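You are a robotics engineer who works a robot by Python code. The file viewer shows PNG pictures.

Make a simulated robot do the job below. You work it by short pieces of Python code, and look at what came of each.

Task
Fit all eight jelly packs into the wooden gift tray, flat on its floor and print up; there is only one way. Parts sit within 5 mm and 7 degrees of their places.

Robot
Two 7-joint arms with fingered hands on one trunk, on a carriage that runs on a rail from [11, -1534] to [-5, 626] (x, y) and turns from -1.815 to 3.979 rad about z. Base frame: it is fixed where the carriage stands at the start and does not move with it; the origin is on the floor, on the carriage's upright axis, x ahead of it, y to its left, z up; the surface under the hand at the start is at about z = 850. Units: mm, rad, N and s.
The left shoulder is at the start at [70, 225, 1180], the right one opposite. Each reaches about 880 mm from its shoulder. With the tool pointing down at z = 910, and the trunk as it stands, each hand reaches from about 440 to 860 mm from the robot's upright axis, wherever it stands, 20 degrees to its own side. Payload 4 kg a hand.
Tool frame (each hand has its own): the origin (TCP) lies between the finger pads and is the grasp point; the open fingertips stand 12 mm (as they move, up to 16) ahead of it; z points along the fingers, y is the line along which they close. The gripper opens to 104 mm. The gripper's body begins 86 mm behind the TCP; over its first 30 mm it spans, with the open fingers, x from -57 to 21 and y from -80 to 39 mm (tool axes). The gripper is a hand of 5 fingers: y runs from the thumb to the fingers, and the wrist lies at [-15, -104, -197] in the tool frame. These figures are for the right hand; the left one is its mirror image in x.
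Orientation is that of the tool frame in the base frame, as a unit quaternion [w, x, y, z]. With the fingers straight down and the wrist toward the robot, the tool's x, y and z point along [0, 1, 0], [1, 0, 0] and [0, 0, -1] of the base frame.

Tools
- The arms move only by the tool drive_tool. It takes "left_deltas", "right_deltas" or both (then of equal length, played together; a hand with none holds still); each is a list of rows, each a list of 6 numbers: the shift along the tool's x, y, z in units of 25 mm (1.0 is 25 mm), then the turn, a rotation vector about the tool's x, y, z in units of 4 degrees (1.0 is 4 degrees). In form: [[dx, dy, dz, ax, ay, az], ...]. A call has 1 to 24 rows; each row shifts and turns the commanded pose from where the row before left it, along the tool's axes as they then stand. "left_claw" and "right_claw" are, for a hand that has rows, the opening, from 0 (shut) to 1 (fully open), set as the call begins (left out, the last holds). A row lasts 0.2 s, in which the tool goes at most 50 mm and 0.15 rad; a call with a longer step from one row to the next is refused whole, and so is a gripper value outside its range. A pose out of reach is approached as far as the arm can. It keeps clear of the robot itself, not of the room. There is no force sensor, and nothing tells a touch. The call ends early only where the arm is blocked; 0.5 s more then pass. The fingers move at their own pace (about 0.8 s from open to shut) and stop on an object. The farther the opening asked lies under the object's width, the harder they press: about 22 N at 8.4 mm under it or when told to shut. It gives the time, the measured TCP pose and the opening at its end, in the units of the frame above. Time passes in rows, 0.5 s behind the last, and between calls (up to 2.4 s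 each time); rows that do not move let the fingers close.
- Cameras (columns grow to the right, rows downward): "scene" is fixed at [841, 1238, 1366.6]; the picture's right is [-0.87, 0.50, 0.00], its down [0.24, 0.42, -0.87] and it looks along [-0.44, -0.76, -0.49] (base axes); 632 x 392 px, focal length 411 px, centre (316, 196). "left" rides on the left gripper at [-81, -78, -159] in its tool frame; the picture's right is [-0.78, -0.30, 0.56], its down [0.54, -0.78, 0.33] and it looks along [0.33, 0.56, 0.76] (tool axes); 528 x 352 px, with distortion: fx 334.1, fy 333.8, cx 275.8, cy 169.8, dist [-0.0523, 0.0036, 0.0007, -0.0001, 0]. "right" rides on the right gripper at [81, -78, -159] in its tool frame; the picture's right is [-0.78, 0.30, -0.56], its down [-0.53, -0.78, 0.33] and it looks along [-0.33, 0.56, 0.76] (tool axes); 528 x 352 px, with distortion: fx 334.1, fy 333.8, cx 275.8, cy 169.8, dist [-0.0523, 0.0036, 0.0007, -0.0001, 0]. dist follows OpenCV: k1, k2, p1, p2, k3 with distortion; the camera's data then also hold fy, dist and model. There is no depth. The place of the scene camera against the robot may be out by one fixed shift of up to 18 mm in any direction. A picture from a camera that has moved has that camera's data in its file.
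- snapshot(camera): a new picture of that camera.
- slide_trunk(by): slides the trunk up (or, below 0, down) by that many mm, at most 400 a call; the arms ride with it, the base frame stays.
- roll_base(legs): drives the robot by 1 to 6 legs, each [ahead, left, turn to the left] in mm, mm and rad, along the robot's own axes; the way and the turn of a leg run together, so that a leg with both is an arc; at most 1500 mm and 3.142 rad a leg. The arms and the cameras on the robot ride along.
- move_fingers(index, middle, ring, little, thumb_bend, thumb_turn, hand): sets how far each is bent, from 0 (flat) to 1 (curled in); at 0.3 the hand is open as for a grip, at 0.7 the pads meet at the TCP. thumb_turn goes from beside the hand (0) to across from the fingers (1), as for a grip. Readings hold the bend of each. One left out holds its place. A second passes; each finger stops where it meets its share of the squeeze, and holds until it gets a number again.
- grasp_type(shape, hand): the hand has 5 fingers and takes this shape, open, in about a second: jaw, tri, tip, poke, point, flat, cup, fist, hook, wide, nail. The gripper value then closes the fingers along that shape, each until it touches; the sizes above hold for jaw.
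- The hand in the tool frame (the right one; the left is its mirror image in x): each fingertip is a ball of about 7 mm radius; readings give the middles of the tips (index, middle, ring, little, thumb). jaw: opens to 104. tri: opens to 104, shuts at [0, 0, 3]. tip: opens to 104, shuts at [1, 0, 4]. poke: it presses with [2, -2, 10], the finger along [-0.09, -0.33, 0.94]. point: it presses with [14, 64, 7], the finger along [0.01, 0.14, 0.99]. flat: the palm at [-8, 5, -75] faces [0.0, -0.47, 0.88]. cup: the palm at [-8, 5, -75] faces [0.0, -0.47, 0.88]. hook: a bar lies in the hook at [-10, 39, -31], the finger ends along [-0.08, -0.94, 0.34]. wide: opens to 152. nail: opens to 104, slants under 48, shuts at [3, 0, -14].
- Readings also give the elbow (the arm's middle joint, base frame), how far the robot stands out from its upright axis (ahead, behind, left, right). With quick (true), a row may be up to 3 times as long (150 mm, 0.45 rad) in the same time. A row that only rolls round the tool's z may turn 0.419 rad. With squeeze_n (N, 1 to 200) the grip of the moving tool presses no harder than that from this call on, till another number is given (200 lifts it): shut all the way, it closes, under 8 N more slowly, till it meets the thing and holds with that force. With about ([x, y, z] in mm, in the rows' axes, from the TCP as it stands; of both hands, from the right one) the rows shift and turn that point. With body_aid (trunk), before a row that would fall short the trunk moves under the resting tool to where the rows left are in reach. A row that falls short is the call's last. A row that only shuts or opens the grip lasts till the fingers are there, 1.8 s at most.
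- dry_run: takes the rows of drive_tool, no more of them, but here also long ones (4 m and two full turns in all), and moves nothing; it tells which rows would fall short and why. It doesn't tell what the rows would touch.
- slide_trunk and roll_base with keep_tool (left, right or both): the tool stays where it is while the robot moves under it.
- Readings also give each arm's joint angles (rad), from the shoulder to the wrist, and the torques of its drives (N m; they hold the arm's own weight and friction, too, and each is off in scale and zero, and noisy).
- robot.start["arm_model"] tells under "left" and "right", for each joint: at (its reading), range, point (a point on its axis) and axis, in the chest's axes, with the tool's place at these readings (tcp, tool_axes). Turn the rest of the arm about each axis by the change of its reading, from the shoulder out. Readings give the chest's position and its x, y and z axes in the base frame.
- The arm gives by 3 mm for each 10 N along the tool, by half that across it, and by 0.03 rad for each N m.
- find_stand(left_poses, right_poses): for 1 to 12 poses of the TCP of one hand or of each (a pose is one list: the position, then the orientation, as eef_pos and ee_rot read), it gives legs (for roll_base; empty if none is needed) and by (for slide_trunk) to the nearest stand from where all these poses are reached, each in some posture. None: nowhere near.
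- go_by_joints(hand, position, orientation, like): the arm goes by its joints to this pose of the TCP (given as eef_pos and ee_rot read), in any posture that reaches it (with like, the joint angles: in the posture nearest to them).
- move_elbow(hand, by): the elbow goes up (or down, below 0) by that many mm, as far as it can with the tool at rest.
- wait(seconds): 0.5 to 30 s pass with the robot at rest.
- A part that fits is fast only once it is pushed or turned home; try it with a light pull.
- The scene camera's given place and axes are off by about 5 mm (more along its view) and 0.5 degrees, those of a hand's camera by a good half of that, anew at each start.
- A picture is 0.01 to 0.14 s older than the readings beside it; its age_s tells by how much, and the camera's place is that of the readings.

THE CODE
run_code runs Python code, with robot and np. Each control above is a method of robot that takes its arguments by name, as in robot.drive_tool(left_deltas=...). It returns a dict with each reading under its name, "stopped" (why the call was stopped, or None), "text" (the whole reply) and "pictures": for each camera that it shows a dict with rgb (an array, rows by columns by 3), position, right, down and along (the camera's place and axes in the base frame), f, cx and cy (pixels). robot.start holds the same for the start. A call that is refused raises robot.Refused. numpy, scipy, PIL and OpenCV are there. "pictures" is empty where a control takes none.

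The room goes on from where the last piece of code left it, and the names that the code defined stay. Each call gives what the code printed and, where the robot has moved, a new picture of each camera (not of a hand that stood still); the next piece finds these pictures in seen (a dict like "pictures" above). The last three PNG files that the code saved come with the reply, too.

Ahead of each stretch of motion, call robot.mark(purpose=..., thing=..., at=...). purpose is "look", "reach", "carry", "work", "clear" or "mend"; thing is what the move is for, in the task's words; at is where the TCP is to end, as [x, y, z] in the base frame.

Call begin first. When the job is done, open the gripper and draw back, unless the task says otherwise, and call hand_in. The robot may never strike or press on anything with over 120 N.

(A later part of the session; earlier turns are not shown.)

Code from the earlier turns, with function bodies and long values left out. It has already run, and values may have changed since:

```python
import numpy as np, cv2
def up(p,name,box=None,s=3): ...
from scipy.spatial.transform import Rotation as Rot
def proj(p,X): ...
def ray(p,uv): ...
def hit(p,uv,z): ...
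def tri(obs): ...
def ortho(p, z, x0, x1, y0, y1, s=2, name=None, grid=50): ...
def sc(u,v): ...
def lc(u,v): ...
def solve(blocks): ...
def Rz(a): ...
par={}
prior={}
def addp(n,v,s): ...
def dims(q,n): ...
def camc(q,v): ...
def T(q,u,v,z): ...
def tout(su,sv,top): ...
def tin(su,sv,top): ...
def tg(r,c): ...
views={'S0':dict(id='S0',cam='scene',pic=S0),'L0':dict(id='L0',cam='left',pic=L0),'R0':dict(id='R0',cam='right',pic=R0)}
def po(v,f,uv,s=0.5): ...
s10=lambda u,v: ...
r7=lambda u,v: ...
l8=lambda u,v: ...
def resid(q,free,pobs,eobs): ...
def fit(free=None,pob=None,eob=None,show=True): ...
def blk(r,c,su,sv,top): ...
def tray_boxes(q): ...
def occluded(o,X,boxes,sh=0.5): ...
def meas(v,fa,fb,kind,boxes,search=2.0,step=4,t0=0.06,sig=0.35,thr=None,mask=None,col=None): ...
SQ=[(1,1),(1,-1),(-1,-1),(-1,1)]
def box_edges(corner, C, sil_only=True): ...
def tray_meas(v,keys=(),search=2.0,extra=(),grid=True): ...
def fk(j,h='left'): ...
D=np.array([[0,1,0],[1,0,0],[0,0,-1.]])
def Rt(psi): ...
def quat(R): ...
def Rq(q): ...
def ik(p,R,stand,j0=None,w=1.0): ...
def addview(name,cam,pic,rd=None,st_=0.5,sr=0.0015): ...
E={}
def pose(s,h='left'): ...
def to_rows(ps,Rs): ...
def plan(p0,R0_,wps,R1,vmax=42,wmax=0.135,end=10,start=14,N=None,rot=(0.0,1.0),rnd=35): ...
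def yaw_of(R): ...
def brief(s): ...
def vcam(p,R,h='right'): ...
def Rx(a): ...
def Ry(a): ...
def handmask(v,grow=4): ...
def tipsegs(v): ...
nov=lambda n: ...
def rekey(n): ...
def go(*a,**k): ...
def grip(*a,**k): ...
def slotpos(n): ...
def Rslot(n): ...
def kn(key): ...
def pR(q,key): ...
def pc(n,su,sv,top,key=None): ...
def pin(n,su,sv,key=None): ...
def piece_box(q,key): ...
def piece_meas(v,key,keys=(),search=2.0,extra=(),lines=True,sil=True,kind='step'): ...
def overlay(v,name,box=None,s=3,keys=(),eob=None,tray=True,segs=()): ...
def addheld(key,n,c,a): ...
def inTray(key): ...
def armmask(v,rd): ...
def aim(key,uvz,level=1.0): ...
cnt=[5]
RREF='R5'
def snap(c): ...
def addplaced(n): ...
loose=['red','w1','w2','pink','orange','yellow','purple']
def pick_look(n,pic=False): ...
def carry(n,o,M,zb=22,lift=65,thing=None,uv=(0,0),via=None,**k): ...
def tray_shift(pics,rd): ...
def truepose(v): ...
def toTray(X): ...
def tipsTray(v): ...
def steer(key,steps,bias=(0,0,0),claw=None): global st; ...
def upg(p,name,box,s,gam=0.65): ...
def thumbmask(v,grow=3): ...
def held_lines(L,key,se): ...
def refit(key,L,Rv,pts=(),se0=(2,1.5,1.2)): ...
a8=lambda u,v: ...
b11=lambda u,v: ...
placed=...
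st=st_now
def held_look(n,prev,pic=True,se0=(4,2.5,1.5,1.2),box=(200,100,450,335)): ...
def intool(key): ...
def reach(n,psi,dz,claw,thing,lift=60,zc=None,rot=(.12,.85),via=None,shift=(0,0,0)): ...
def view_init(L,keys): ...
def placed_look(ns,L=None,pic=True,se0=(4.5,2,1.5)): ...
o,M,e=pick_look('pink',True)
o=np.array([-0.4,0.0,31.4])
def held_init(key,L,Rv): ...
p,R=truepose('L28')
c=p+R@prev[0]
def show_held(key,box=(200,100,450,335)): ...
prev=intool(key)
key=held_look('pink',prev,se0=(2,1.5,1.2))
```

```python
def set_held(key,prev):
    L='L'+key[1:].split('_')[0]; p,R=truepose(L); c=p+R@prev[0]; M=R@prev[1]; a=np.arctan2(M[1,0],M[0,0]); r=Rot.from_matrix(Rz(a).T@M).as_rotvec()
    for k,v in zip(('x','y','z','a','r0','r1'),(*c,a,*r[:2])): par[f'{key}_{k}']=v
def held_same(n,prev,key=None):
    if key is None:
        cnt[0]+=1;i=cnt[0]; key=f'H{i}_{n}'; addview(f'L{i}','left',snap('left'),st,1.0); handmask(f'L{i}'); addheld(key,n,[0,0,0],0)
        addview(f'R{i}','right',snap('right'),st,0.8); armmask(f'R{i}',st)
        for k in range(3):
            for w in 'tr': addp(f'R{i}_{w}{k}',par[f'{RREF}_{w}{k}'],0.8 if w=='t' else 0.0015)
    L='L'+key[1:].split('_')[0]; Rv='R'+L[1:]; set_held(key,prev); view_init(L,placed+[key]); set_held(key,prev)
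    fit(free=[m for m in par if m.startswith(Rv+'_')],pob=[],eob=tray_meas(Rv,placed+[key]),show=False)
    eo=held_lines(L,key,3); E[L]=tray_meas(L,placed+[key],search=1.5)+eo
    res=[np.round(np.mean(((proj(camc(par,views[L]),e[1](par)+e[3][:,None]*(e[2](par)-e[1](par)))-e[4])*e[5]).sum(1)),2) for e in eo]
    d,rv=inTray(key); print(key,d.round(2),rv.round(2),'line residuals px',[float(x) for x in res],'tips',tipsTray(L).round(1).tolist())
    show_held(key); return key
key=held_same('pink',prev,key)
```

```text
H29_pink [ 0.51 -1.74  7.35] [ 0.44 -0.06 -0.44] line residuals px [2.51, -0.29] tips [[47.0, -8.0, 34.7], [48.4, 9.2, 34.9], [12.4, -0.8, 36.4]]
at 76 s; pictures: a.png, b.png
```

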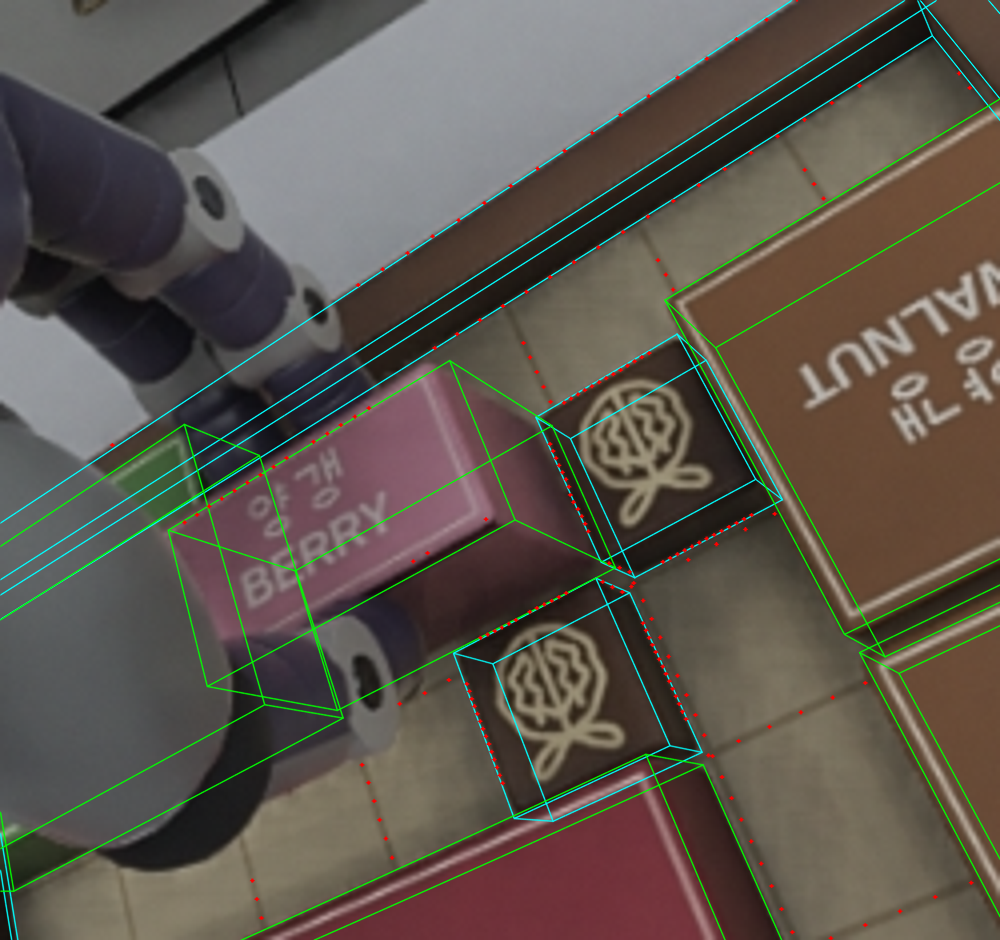

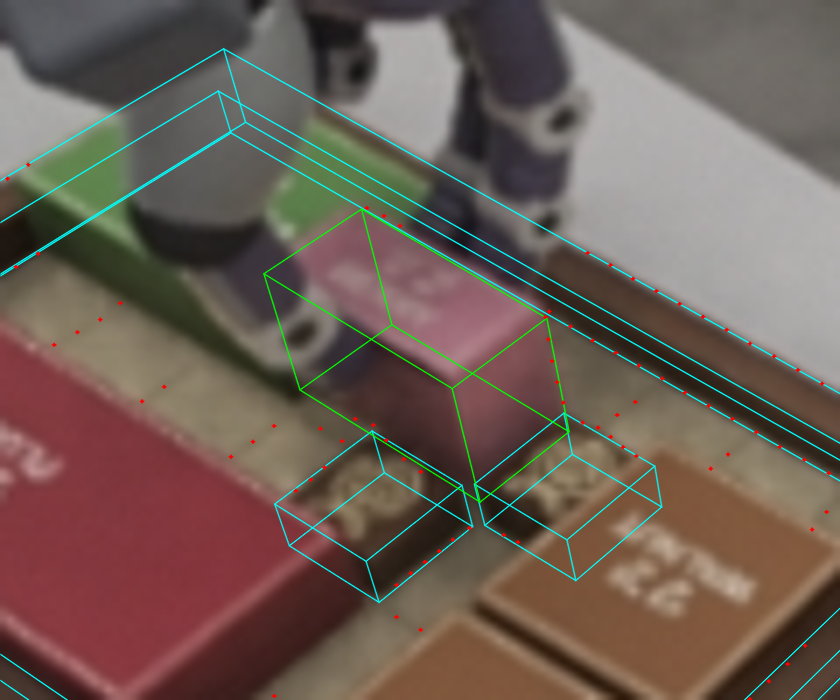

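```python
ts_=[];Ms=[]
for v,V in views.items():
    if v[0]=='L' and V.get('rd'):
        p,R=pose(V['rd']); c=V['pic']; ts_.append(R.T@(c['position']-p)); Ms.append(R.T@np.stack([c['right'],c['down'],c['along']],1))
ts_=np.array(ts_); print(ts_.mean(0),ts_.std(0),np.median(ts_,0))
U,_,Vt=np.linalg.svd(np.mean(Ms,0)); Mn=U@Vt; tn_=np.median(ts_,0)
def truepose(v):
    c=camc(par,views[v]); M=np.stack([c['right'],c['down'],c['along']],1)
    Mc=Mn@Rot.from_rotvec([par[f'left_r{i}'] for i in range(3)]).as_matrix(); tc=tn_+Mn@[par[f'left_t{i}'] for i in range(3)]
    R=M@Mc.T; return c['position']-R@tc,R
prev=intool('H28_pink'); print(prev[0])
key=held_same('pink',prev,key)
```

```text
[ -80.05368134  -78.64241422 -159.97729509] [1.13535791 0.85814329 0.76357034] [ -80.17124197  -78.6583483  -159.98885298]
[-0.28632582 -2.30744169 31.05090714]
H29_pink [1.49 0.89 8.17] [ 0.38 -0.05 -0.29] line residuals px [0.44, 0.07, -0.43] tips [[46.6, -6.3, 35.1], [48.0, 11.0, 35.4], [12.0, 0.8, 36.8]]
at 76 s; pictures: a.png, b.png
```

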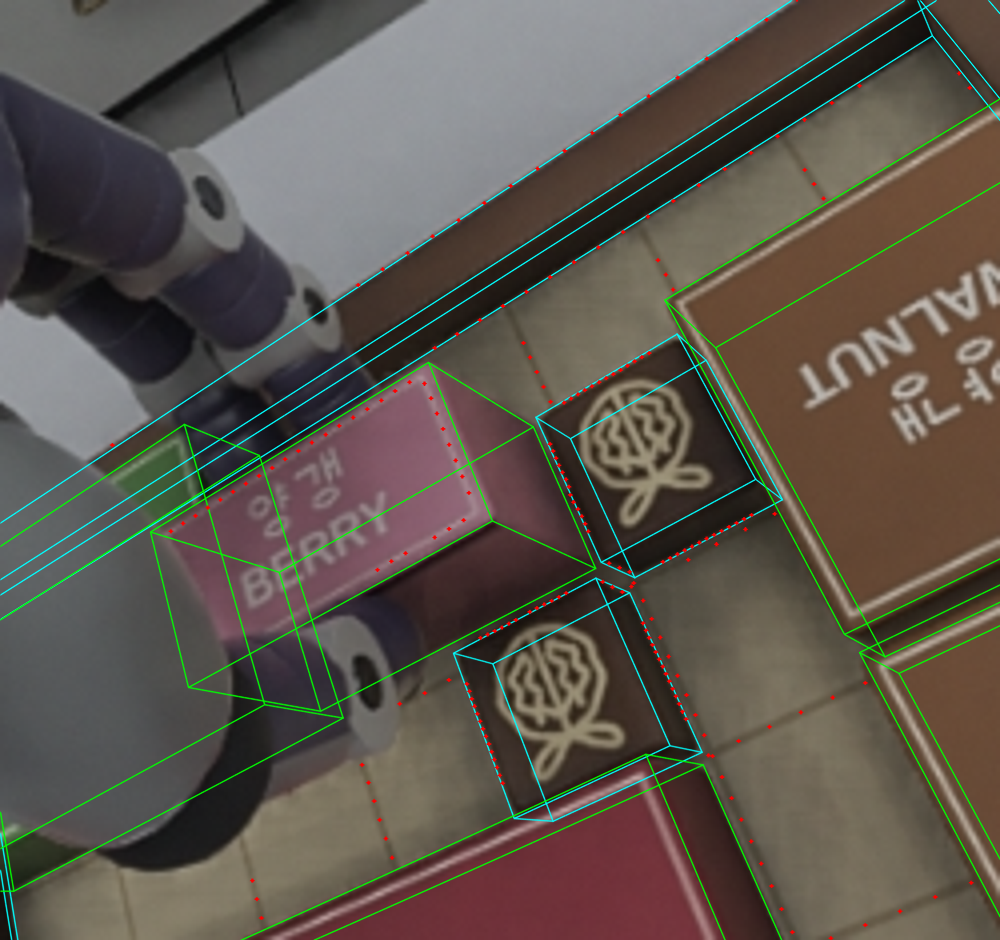

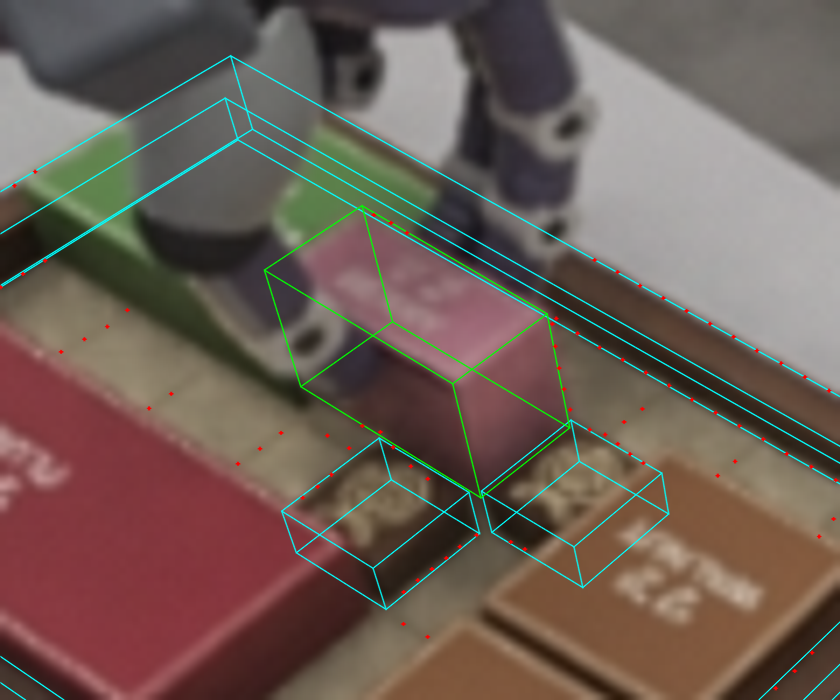

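```python
steer(key,[((0.6,0.4,5),.5),((0.1,0.2,2),1),((0.1,0.2,0.0),1)])
robot.mark(purpose='clear',thing='pink jelly pack',at=list(slotpos('pink')+[0,0,90]))
grip(34/104)
placed_look('pink',se0=(2.5,2,1.5))
```

```text
aim [672.1 340.  892.7]
t 76.8 stop None pos [671.7 340.7 895.4] yaw 6.16 tilt [ 0.52 -0.62] gap 22.7 
 tips [[-8.6, 17.2, 3.7], [9.5, 17.6, 4.1], [25.1, -3.6, -66.1], [37.2, -6.0, -70.9], [-0.1, -18.5, 2.2]] 
 j [1.155, 0.208, -1.199, 1.325, 0.524, -1.415, 1.121] elbow [383.5, 602.9, 1052.6] tq [16.86, 0.24, 4.61, 3.8, -0.2, 0.3, 0.04] chest [-3.4, 328.0, 1180.7]
t 78.1 stop None pos [670.7 340.6 893.6] yaw 6.08 tilt [ 0.69 -0.77] gap 35.3 
 tips [[-8.8, 23.3, 4.0], [8.7, 23.9, 4.2], [25.2, -6.3, -58.4], [36.4, -7.9, -64.9], [0.5, -24.5, 2.9]] 
 j [1.154, 0.208, -1.201, 1.325, 0.522, -1.412, 1.122] elbow [380.0, 604.6, 1046.9] tq [19.9, -0.35, 5.58, 4.1, -0.58, 0.52, 0.09] chest [-1.7, 328.2, 1180.0]
pinkP [0.69 0.92] yaw -0.04
L30 rms 0.82 view [1.4 0.8 0.5] tips [[52.1, -7.4, 27.0], [52.3, 10.1, 26.7], [4.1, 0.8, 27.5]]
at 78 s; pictures: scene, left, a.png
```

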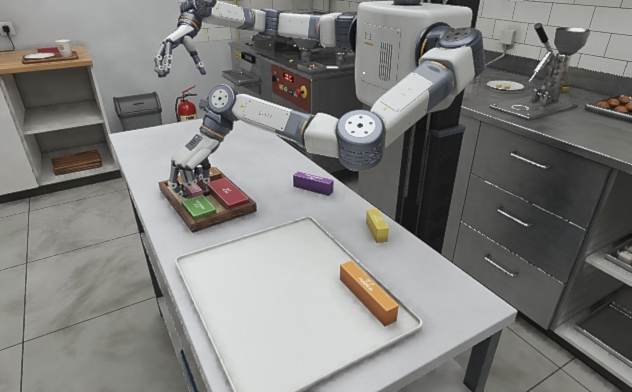

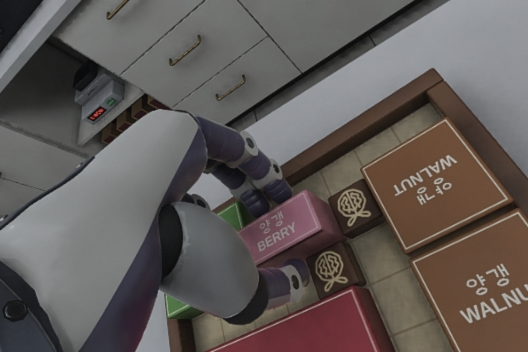

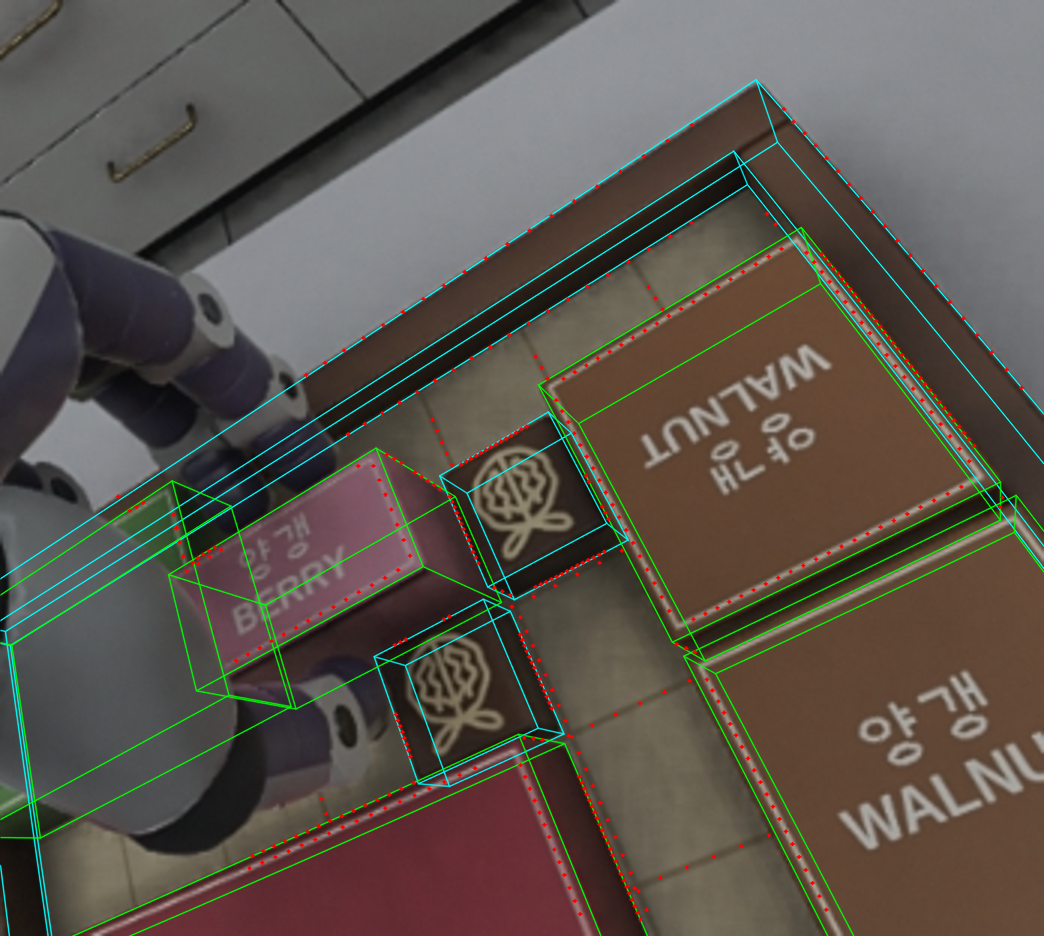

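```python
if reach('orange',np.degrees(par['orange_a']),-3.5,44,'orange pumpkin jelly pack',lift=50):
    o,M,e=pick_look('orange',True)
    if e<1 and np.abs(o[:2]).max()<3.5: grip(17/104,18)
```

```text
18 rows; aim [503.2 819.9 886. ] 0.17
t 82.2 stop None pos [501.7 820.  885.2] yaw 0.49 tilt [-0.08  0.24] gap 44.5 
 tips [[-8.5, 28.4, 3.9], [9.0, 28.8, 3.5], [24.6, -6.6, -55.6], [37.3, -8.2, -61.9], [0.3, -30.0, 3.1]] 
 j [0.721, 1.543, -0.998, 1.796, 1.234, -0.691, 0.408] elbow [91.6, 893.1, 1166.0] tq [7.53, 12.01, 6.79, 1.37, -0.16, 0.96, 0.14] chest [-1.6, 328.2, 1180.5]
orange in tool [-0.   1.4 29.5] yaw diff -0.31 rms 0.30 131 view [0.2 0.1 1.2]
t 83.6 stop None pos [501.5 820.  885.2] yaw 0.49 tilt [-0.08  0.24] gap 22.4 
 tips [[-9.6, 18.1, 3.7], [9.7, 17.5, 4.8], [24.8, -7.2, -61.9], [36.4, -8.4, -67.9], [-0.2, -17.2, 2.9]] 
 j [0.719, 1.543, -0.998, 1.798, 1.234, -0.691, 0.41] elbow [91.6, 893.1, 1166.0] tq [8.35, 11.88, 7.17, 1.4, -0.15, 0.86, 0.14] chest [-1.6, 328.3, 1180.5]
at 84 s; pictures: scene, left, a.png
```

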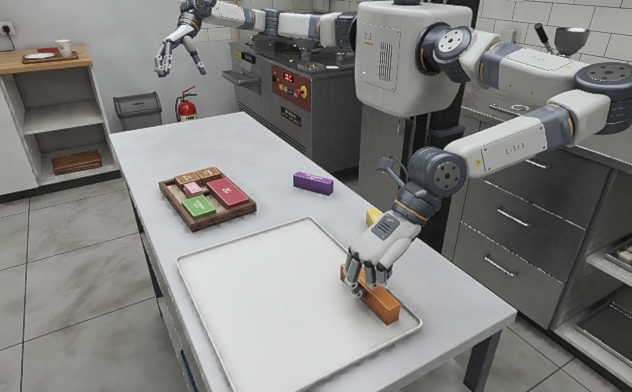

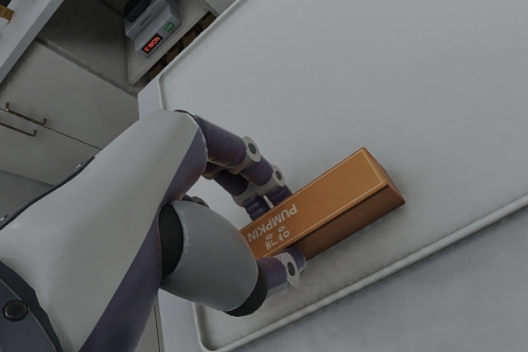

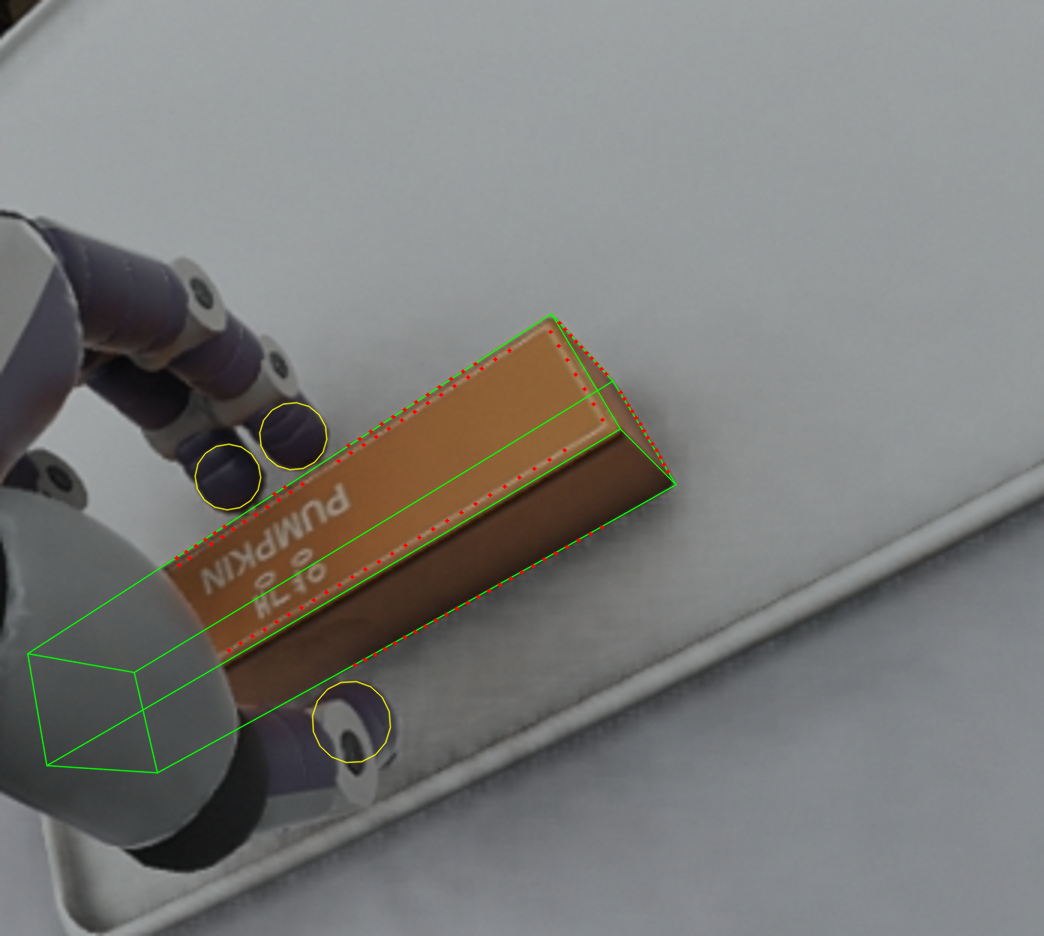

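```python
def held_new(n,prev):
    cnt[0]+=1;i=cnt[0]; key=f'H{i}_{n}'; L,Rv=f'L{i}',f'R{i}'; addview(L,'left',snap('left'),st,1.0); handmask(L)
    p,R=pose(st); M=R@prev[1]; addheld(key,n,p+R@prev[0],np.arctan2(M[1,0],M[0,0]))
    addview(Rv,'right',snap('right'),st,0.8); armmask(Rv,st)
    for k in range(3):
        for w in 'tr': addp(f'{Rv}_{w}{k}',par[f'{RREF}_{w}{k}'],0.8 if w=='t' else 0.0015)
    set_held(key,prev); view_init(L,placed+[key]); set_held(key,prev)
    for se in (3,2): fit(free=[m for m in par if m.startswith(Rv+'_')],pob=[],eob=tray_meas(Rv,placed+[key],search=se),show=False)
    print('score',round(held_init(key,L,Rv),1)); refit(key,L,Rv,se0=(1.5,1.2)); show_held(key); return key
o=np.array([0,-1.0,29.5]); prev=(o,D.T)
if carry('orange',o,M,zb=41,uv=(3,0),thing='orange pumpkin jelly pack'):
    loose.remove('orange'); key=held_new('orange',prev)
```

```text
17 rows; aim [704.8 301.9 932. ] 4.70
t 87.5 stop None pos [704.5 301.5 933.8] yaw 4.46 tilt [ 0.17 -0.16] gap 21.3 
 tips [[-9.6, 18.1, 3.7], [7.4, 18.4, 4.5], [25.0, -4.9, -66.1], [37.3, -6.1, -70.8], [-0.9, -17.5, 2.6]] 
 j [1.278, 0.049, -1.194, 1.072, 0.59, -1.377, 1.019] elbow [396.8, 551.4, 1087.6] tq [21.09, -0.34, 5.38, 4.4, -0.71, 0.74, 0.13] chest [-3.3, 328.4, 1179.8]
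score 123.8
H32_orange [ 3.71 -0.75 40.64] [-0.64  0.76 -0.6 ] rms 0.99 in tool [-0.1 -1.6 30.2]
 bottom corners [[17.0, 65.8, 39.7], [15.6, -67.5, 41.2], [-9.6, -67.3, 41.6], [-8.2, 66.0, 40.1]]
at 87 s; pictures: scene, left, a.png, b.png
```

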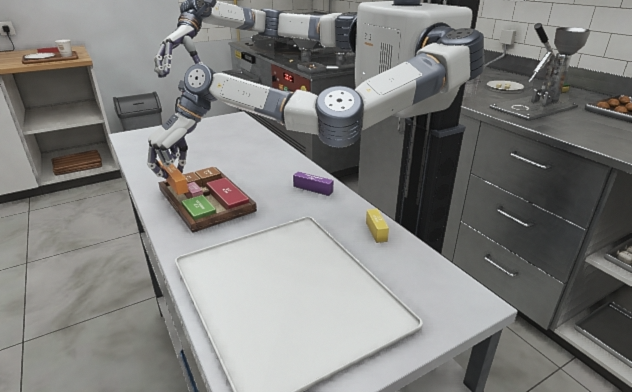

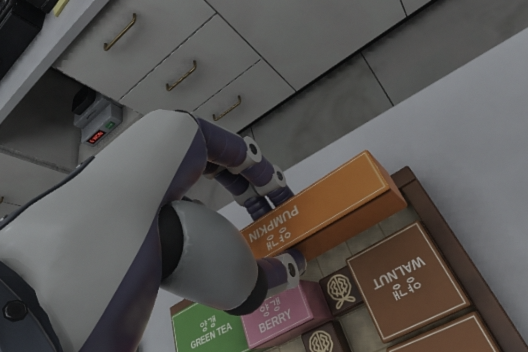

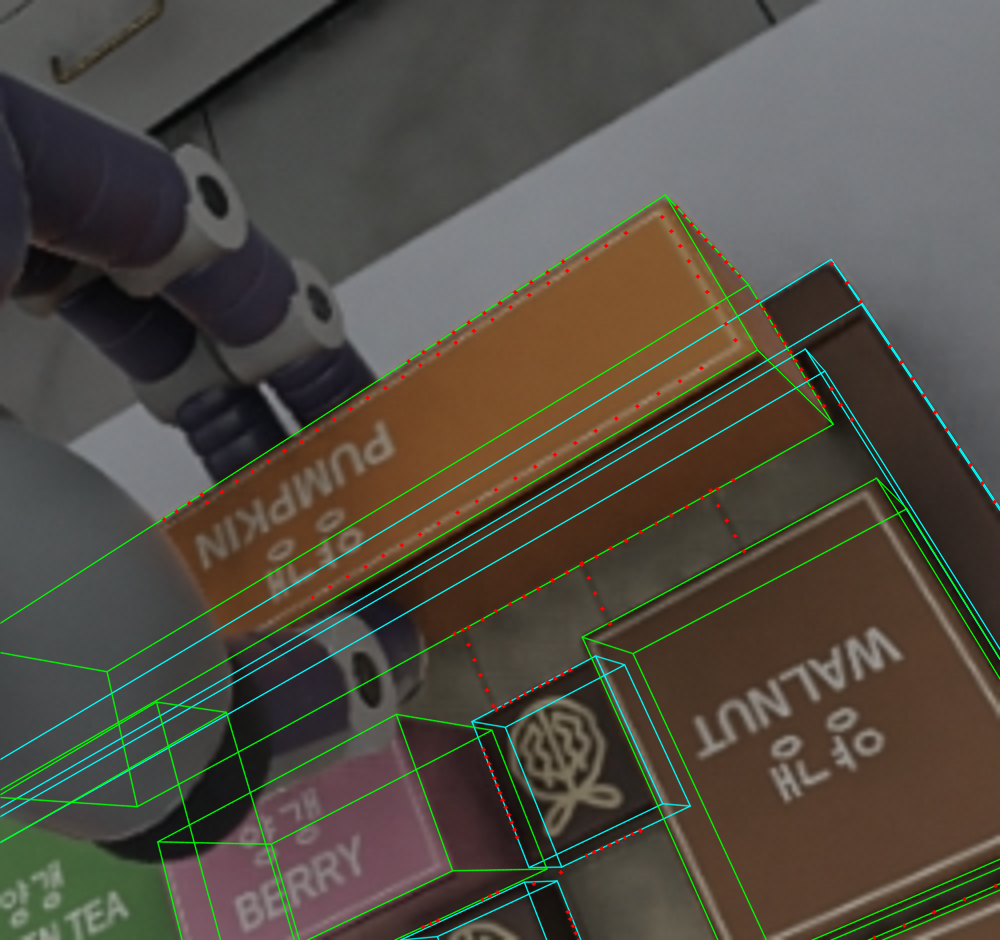

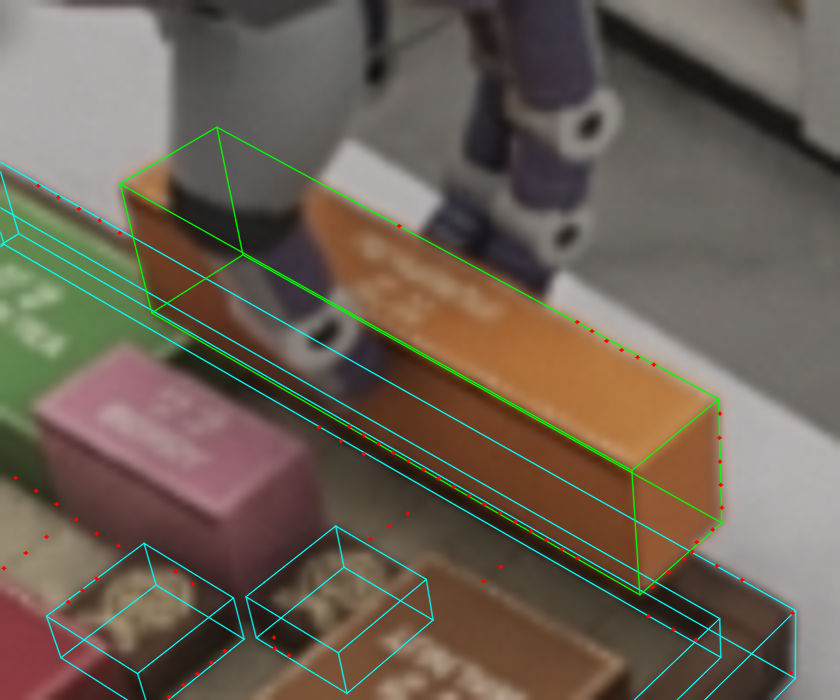

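```python
prev=intool(key)
steer(key,[((3.2,-0.5,37),.7),((2.8,-0.4,30),1),((2.4,-0.4,23),1),((1.4,0.0,19),1),((0.2,0.5,18),1),((-0.5,0.6,17.5),1)])
key=held_same('orange',prev)
```

```text
aim [699.8 302.1 910.7]
t 88.9 stop None pos [698.9 301.9 911.9] yaw 4.94 tilt [1.03 0.45] gap 21.2 
 tips [[-9.6, 18.1, 3.7], [7.4, 18.4, 4.5], [25.0, -4.9, -66.1], [37.3, -6.1, -70.8], [-0.9, -17.5, 2.6]] 
 j [1.237, 0.061, -1.216, 1.103, 0.543, -1.365, 1.059] elbow [391.1, 559.3, 1069.5] tq [20.73, -1.5, 5.08, 4.37, -0.67, 0.54, 0.14] chest [-3.2, 328.1, 1179.8]
H33_orange [-1.1   1.01 19.59] [ 0.55 -0.38  0.03] line residuals px [0.42, -0.02, -0.35] tips [[72.1, -49.3, 46.3], [72.3, -32.3, 45.8], [36.4, -40.8, 46.8]]
at 89 s; pictures: scene, left, a.png, b.png
```

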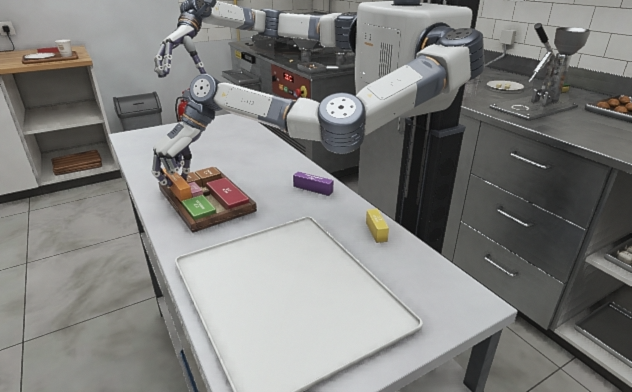

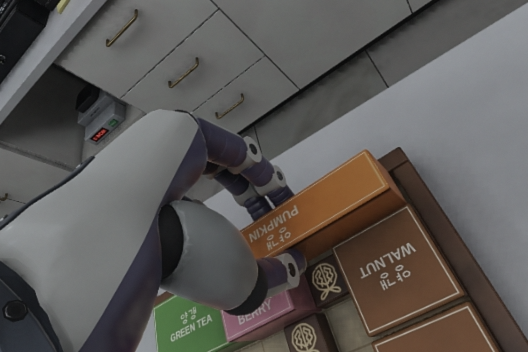

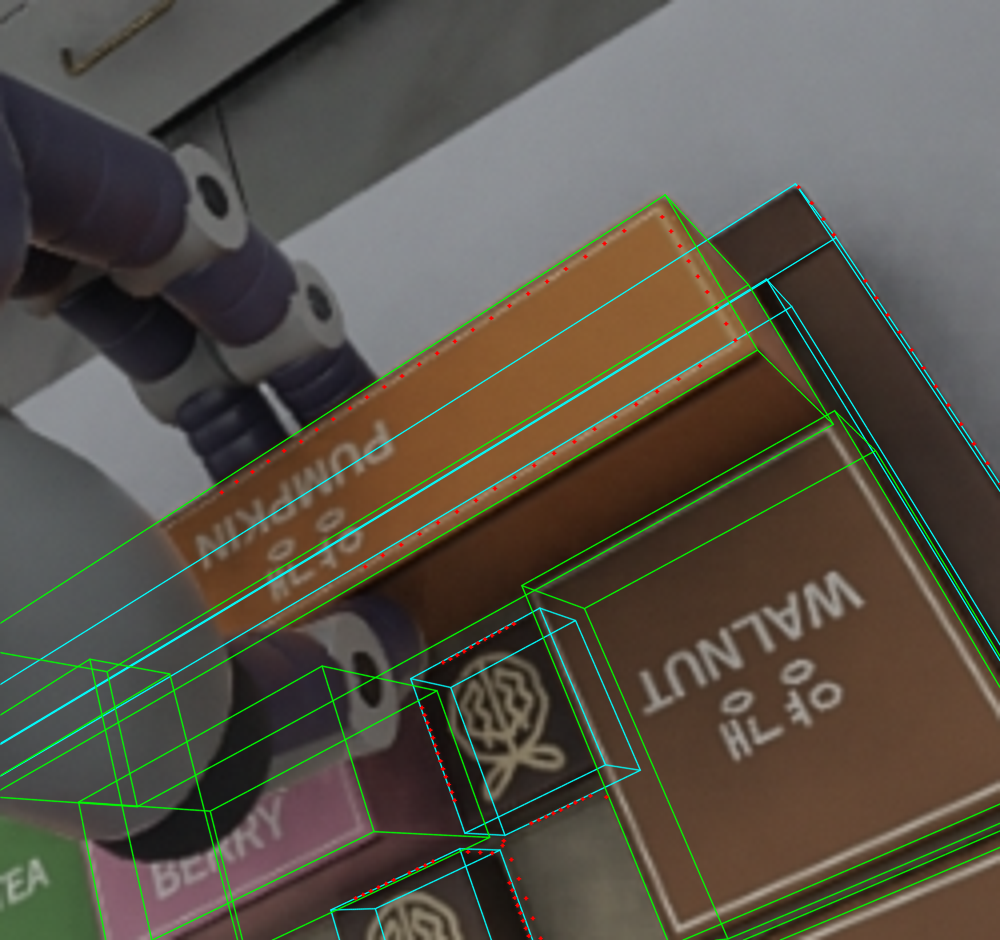

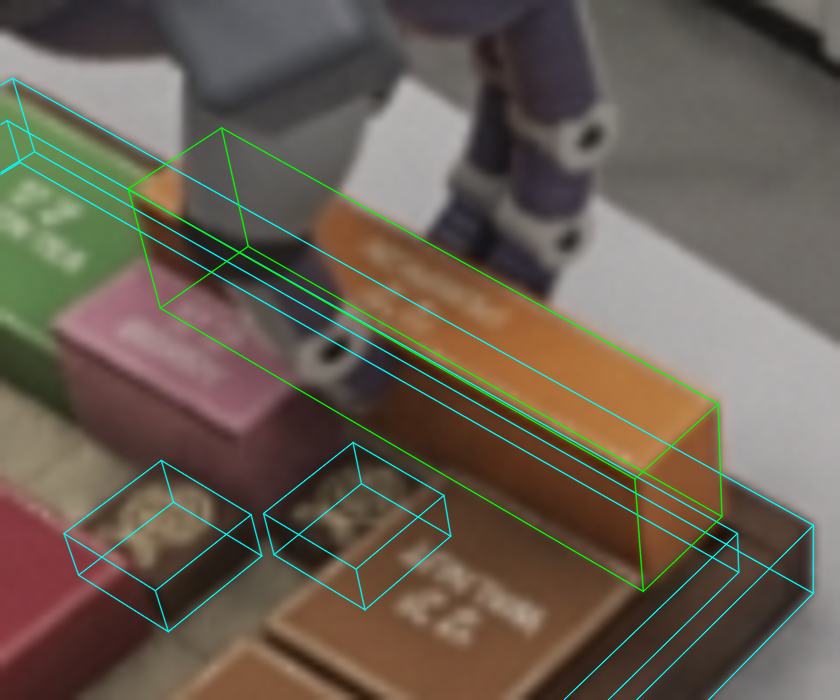

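```python
k0={m:par[m] for m in par if m.startswith(('H33','L33','R33'))}
refit(key,'L33','R33',se0=(1.2,1.0)); show_held(key)
for v in ('L33','R33'):
    for e in E[v]:
        r_=((proj(camc(par,views[v]),e[1](par)+e[3][:,None]*(e[2](par)-e[1](par)))-e[4])*e[5]).sum(1)
        if np.abs(r_).mean()>0.5: print(v,toTray(e[1](par)).round(),toTray(e[2](par)).round(),len(r_),r_.mean().round(2))
```

```text
H33_orange [-0.63  1.4  18.68] [-0.33 -0.38  0.14] rms 12.74 in tool [-0.3 -1.2 30.7]
 bottom corners [[11.8, 68.1, 18.4], [12.2, -65.2, 19.2], [-13.1, -65.3, 19.0], [-13.4, 68.0, 18.2]]
L33 [  68. -108.   13.] [ -68. -108.   13.] 11 0.96
L33 [ 14. 108.   0.] [  14. -108.    0.] 5 1.14
L33 [ 13. -26.   0.] [-13. -26.   0.] 14 -0.88
L33 [ 13. -26.   0.] [ 13. -26.  13.] 3 0.98
R33 [ 14. 108.   0.] [  14. -108.    0.] 3 1.5
R33 [13. -1. 13.] [ 13. -26.  13.] 2 -1.16
R33 [ 40. -28.  13.] [ 40. -53.  13.] 2 -1.26
at 89 s; pictures: a.png, b.png
```

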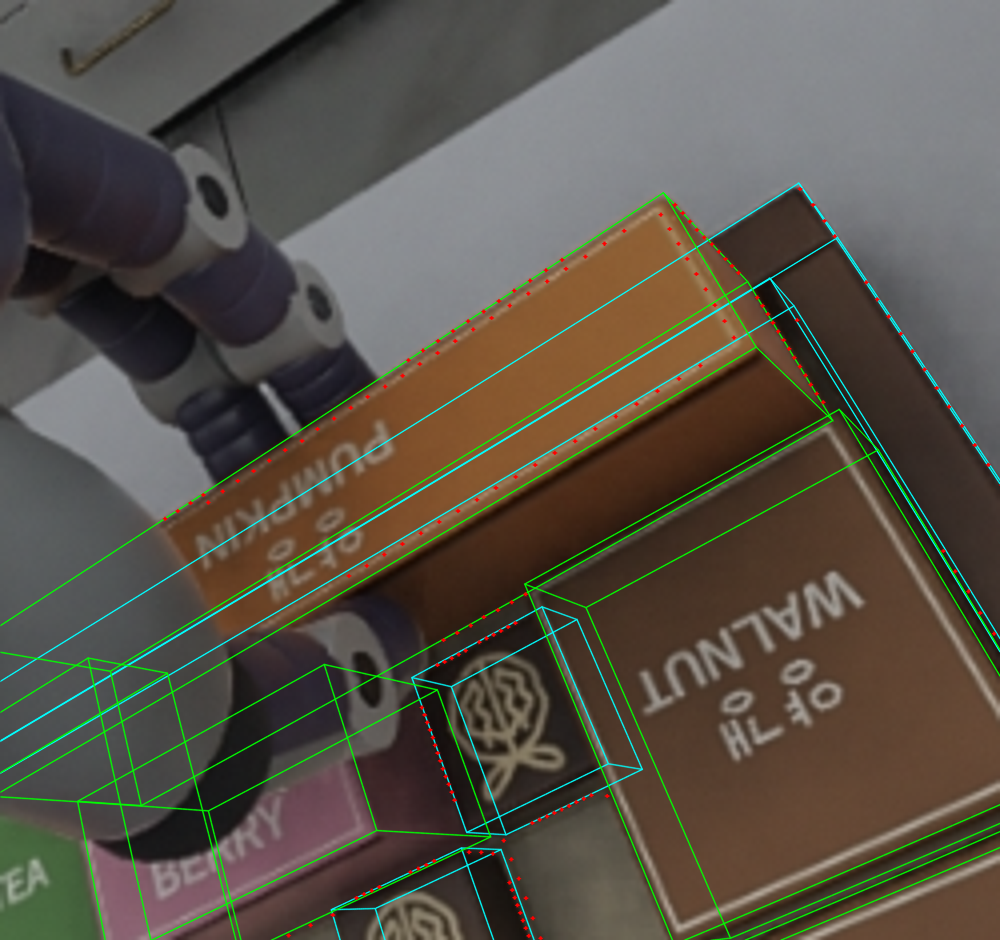

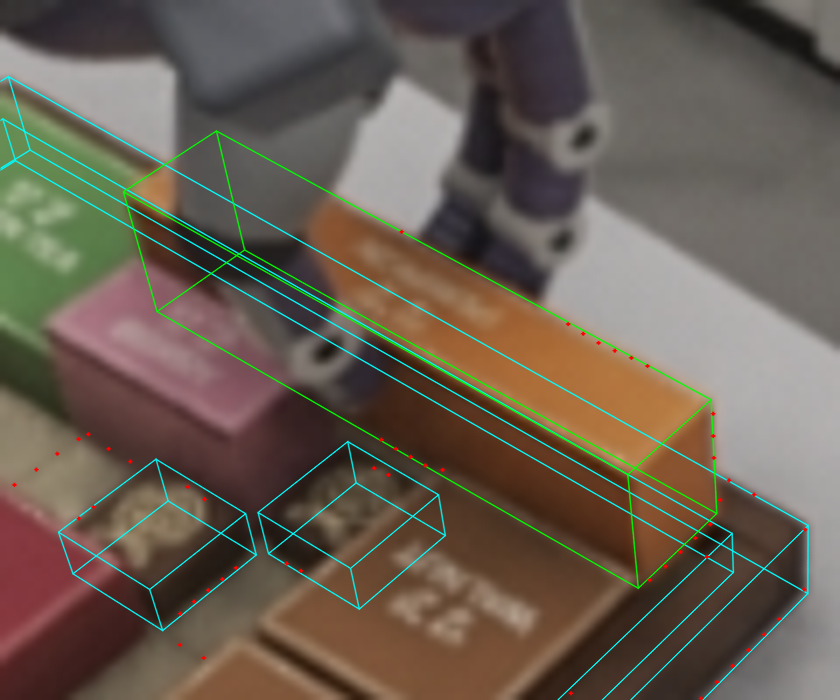

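```python
steer(key,[((-0.35,1.1,16.5),.5),((-0.3,1.0,13.5),.5),((-0.3,1.0,10.5),.5),((-0.3,0.9,7),.5)])
key=held_same('orange',prev)
```

```text
aim [699.4 301.3 900.2]
t 90.2 stop None pos [699.5 301.6 905.6] yaw 4.94 tilt [0.87 0.61] gap 23.5 
 tips [[-9.1, 18.1, 4.2], [9.0, 18.9, 3.6], [25.0, -4.9, -66.1], [37.3, -6.1, -70.8], [-0.2, -17.1, 1.5]] 
 j [1.229, 0.054, -1.218, 1.086, 0.536, -1.354, 1.056] elbow [391.1, 552.6, 1072.4] tq [14.31, -0.5, 2.37, 3.02, 0.49, -0.03, 0.0] chest [-2.5, 329.2, 1179.7]
H34_orange [-0.31  0.23 13.69] [ 0.78 -0.25 -0.12] line residuals px [-0.32, -2.41] tips [[72.9, -49.8, 39.8], [73.7, -31.7, 40.8], [37.7, -41.0, 42.1]]
at 90 s; pictures: scene, left, a.png, b.png
```

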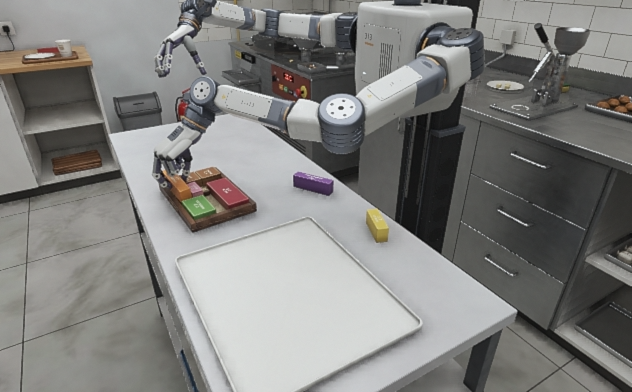

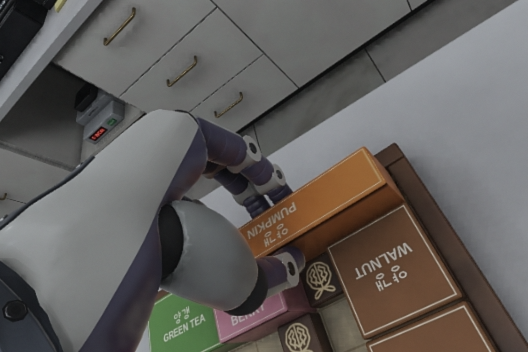

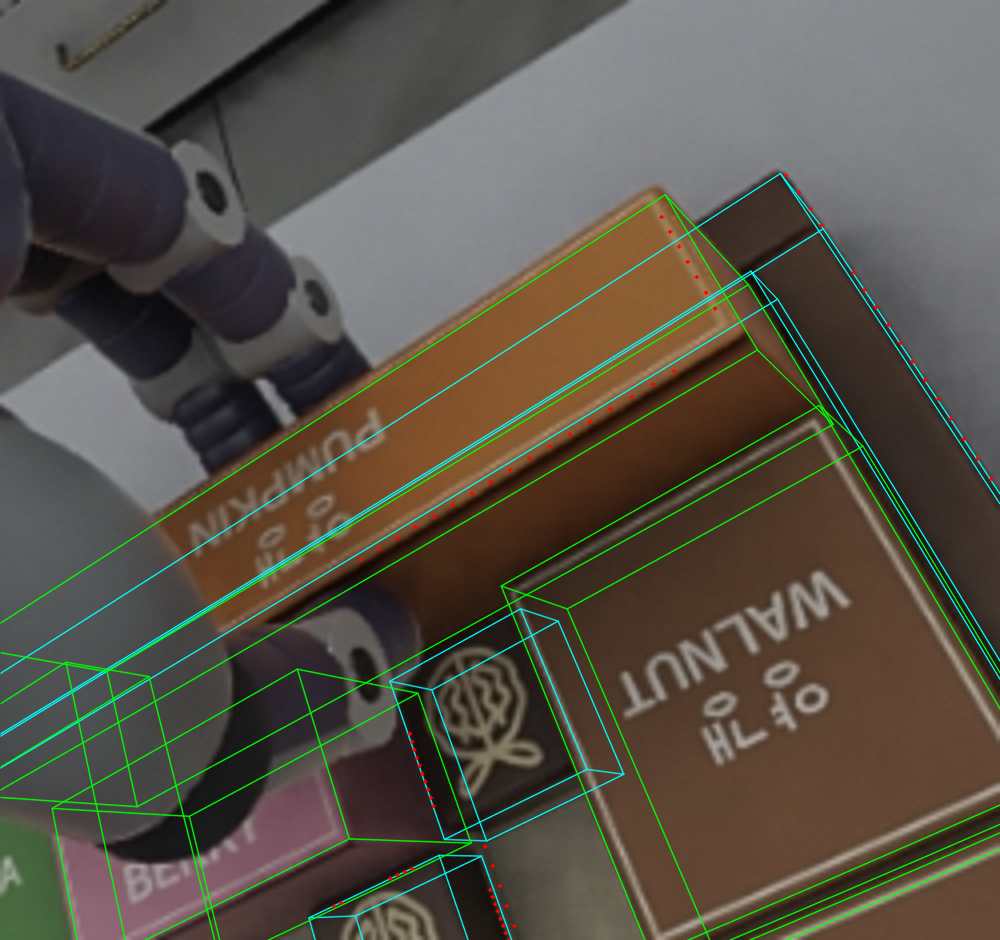

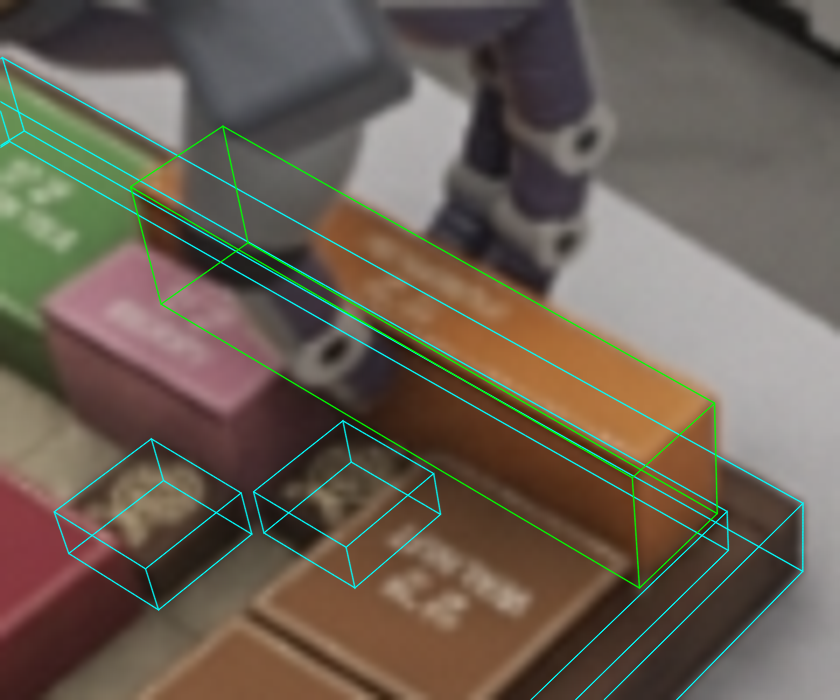

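```python
for k in ('x','y','z'): prior[f'{key}_{k}']=(par[f'{key}_{k}'],6)
prior[key+'_a']=(par[key+'_a'],.1)
print(held_init(key,'L34','R34')); refit(key,'L34','R34',se0=(1.5,1.2)); show_held(key)
print([(toTray(pc('orange',*k,1,key)(par))-toTray(slotpos('orange'))).round(1).tolist() for k in SQ])
upg(views['L34']['pic'],'c.png',(290,130,450,310),7)
```

```text
99.5279675698367
H34_orange [-1.44  0.66 13.62] [-0.39  3.88  0.05] rms 1.03 in tool [-0.3 -1.7 29.4]
 bottom corners [[11.1, 67.3, 12.3], [11.2, -66.0, 13.2], [-14.0, -66.0, 14.9], [-14.1, 67.3, 14.0]]
[[13.4, 67.6, 47.0], [13.6, -65.8, 47.9], [-11.6, -65.8, 49.6], [-11.7, 67.6, 48.7]]
at 90 s; pictures: a.png, b.png, c.png
```

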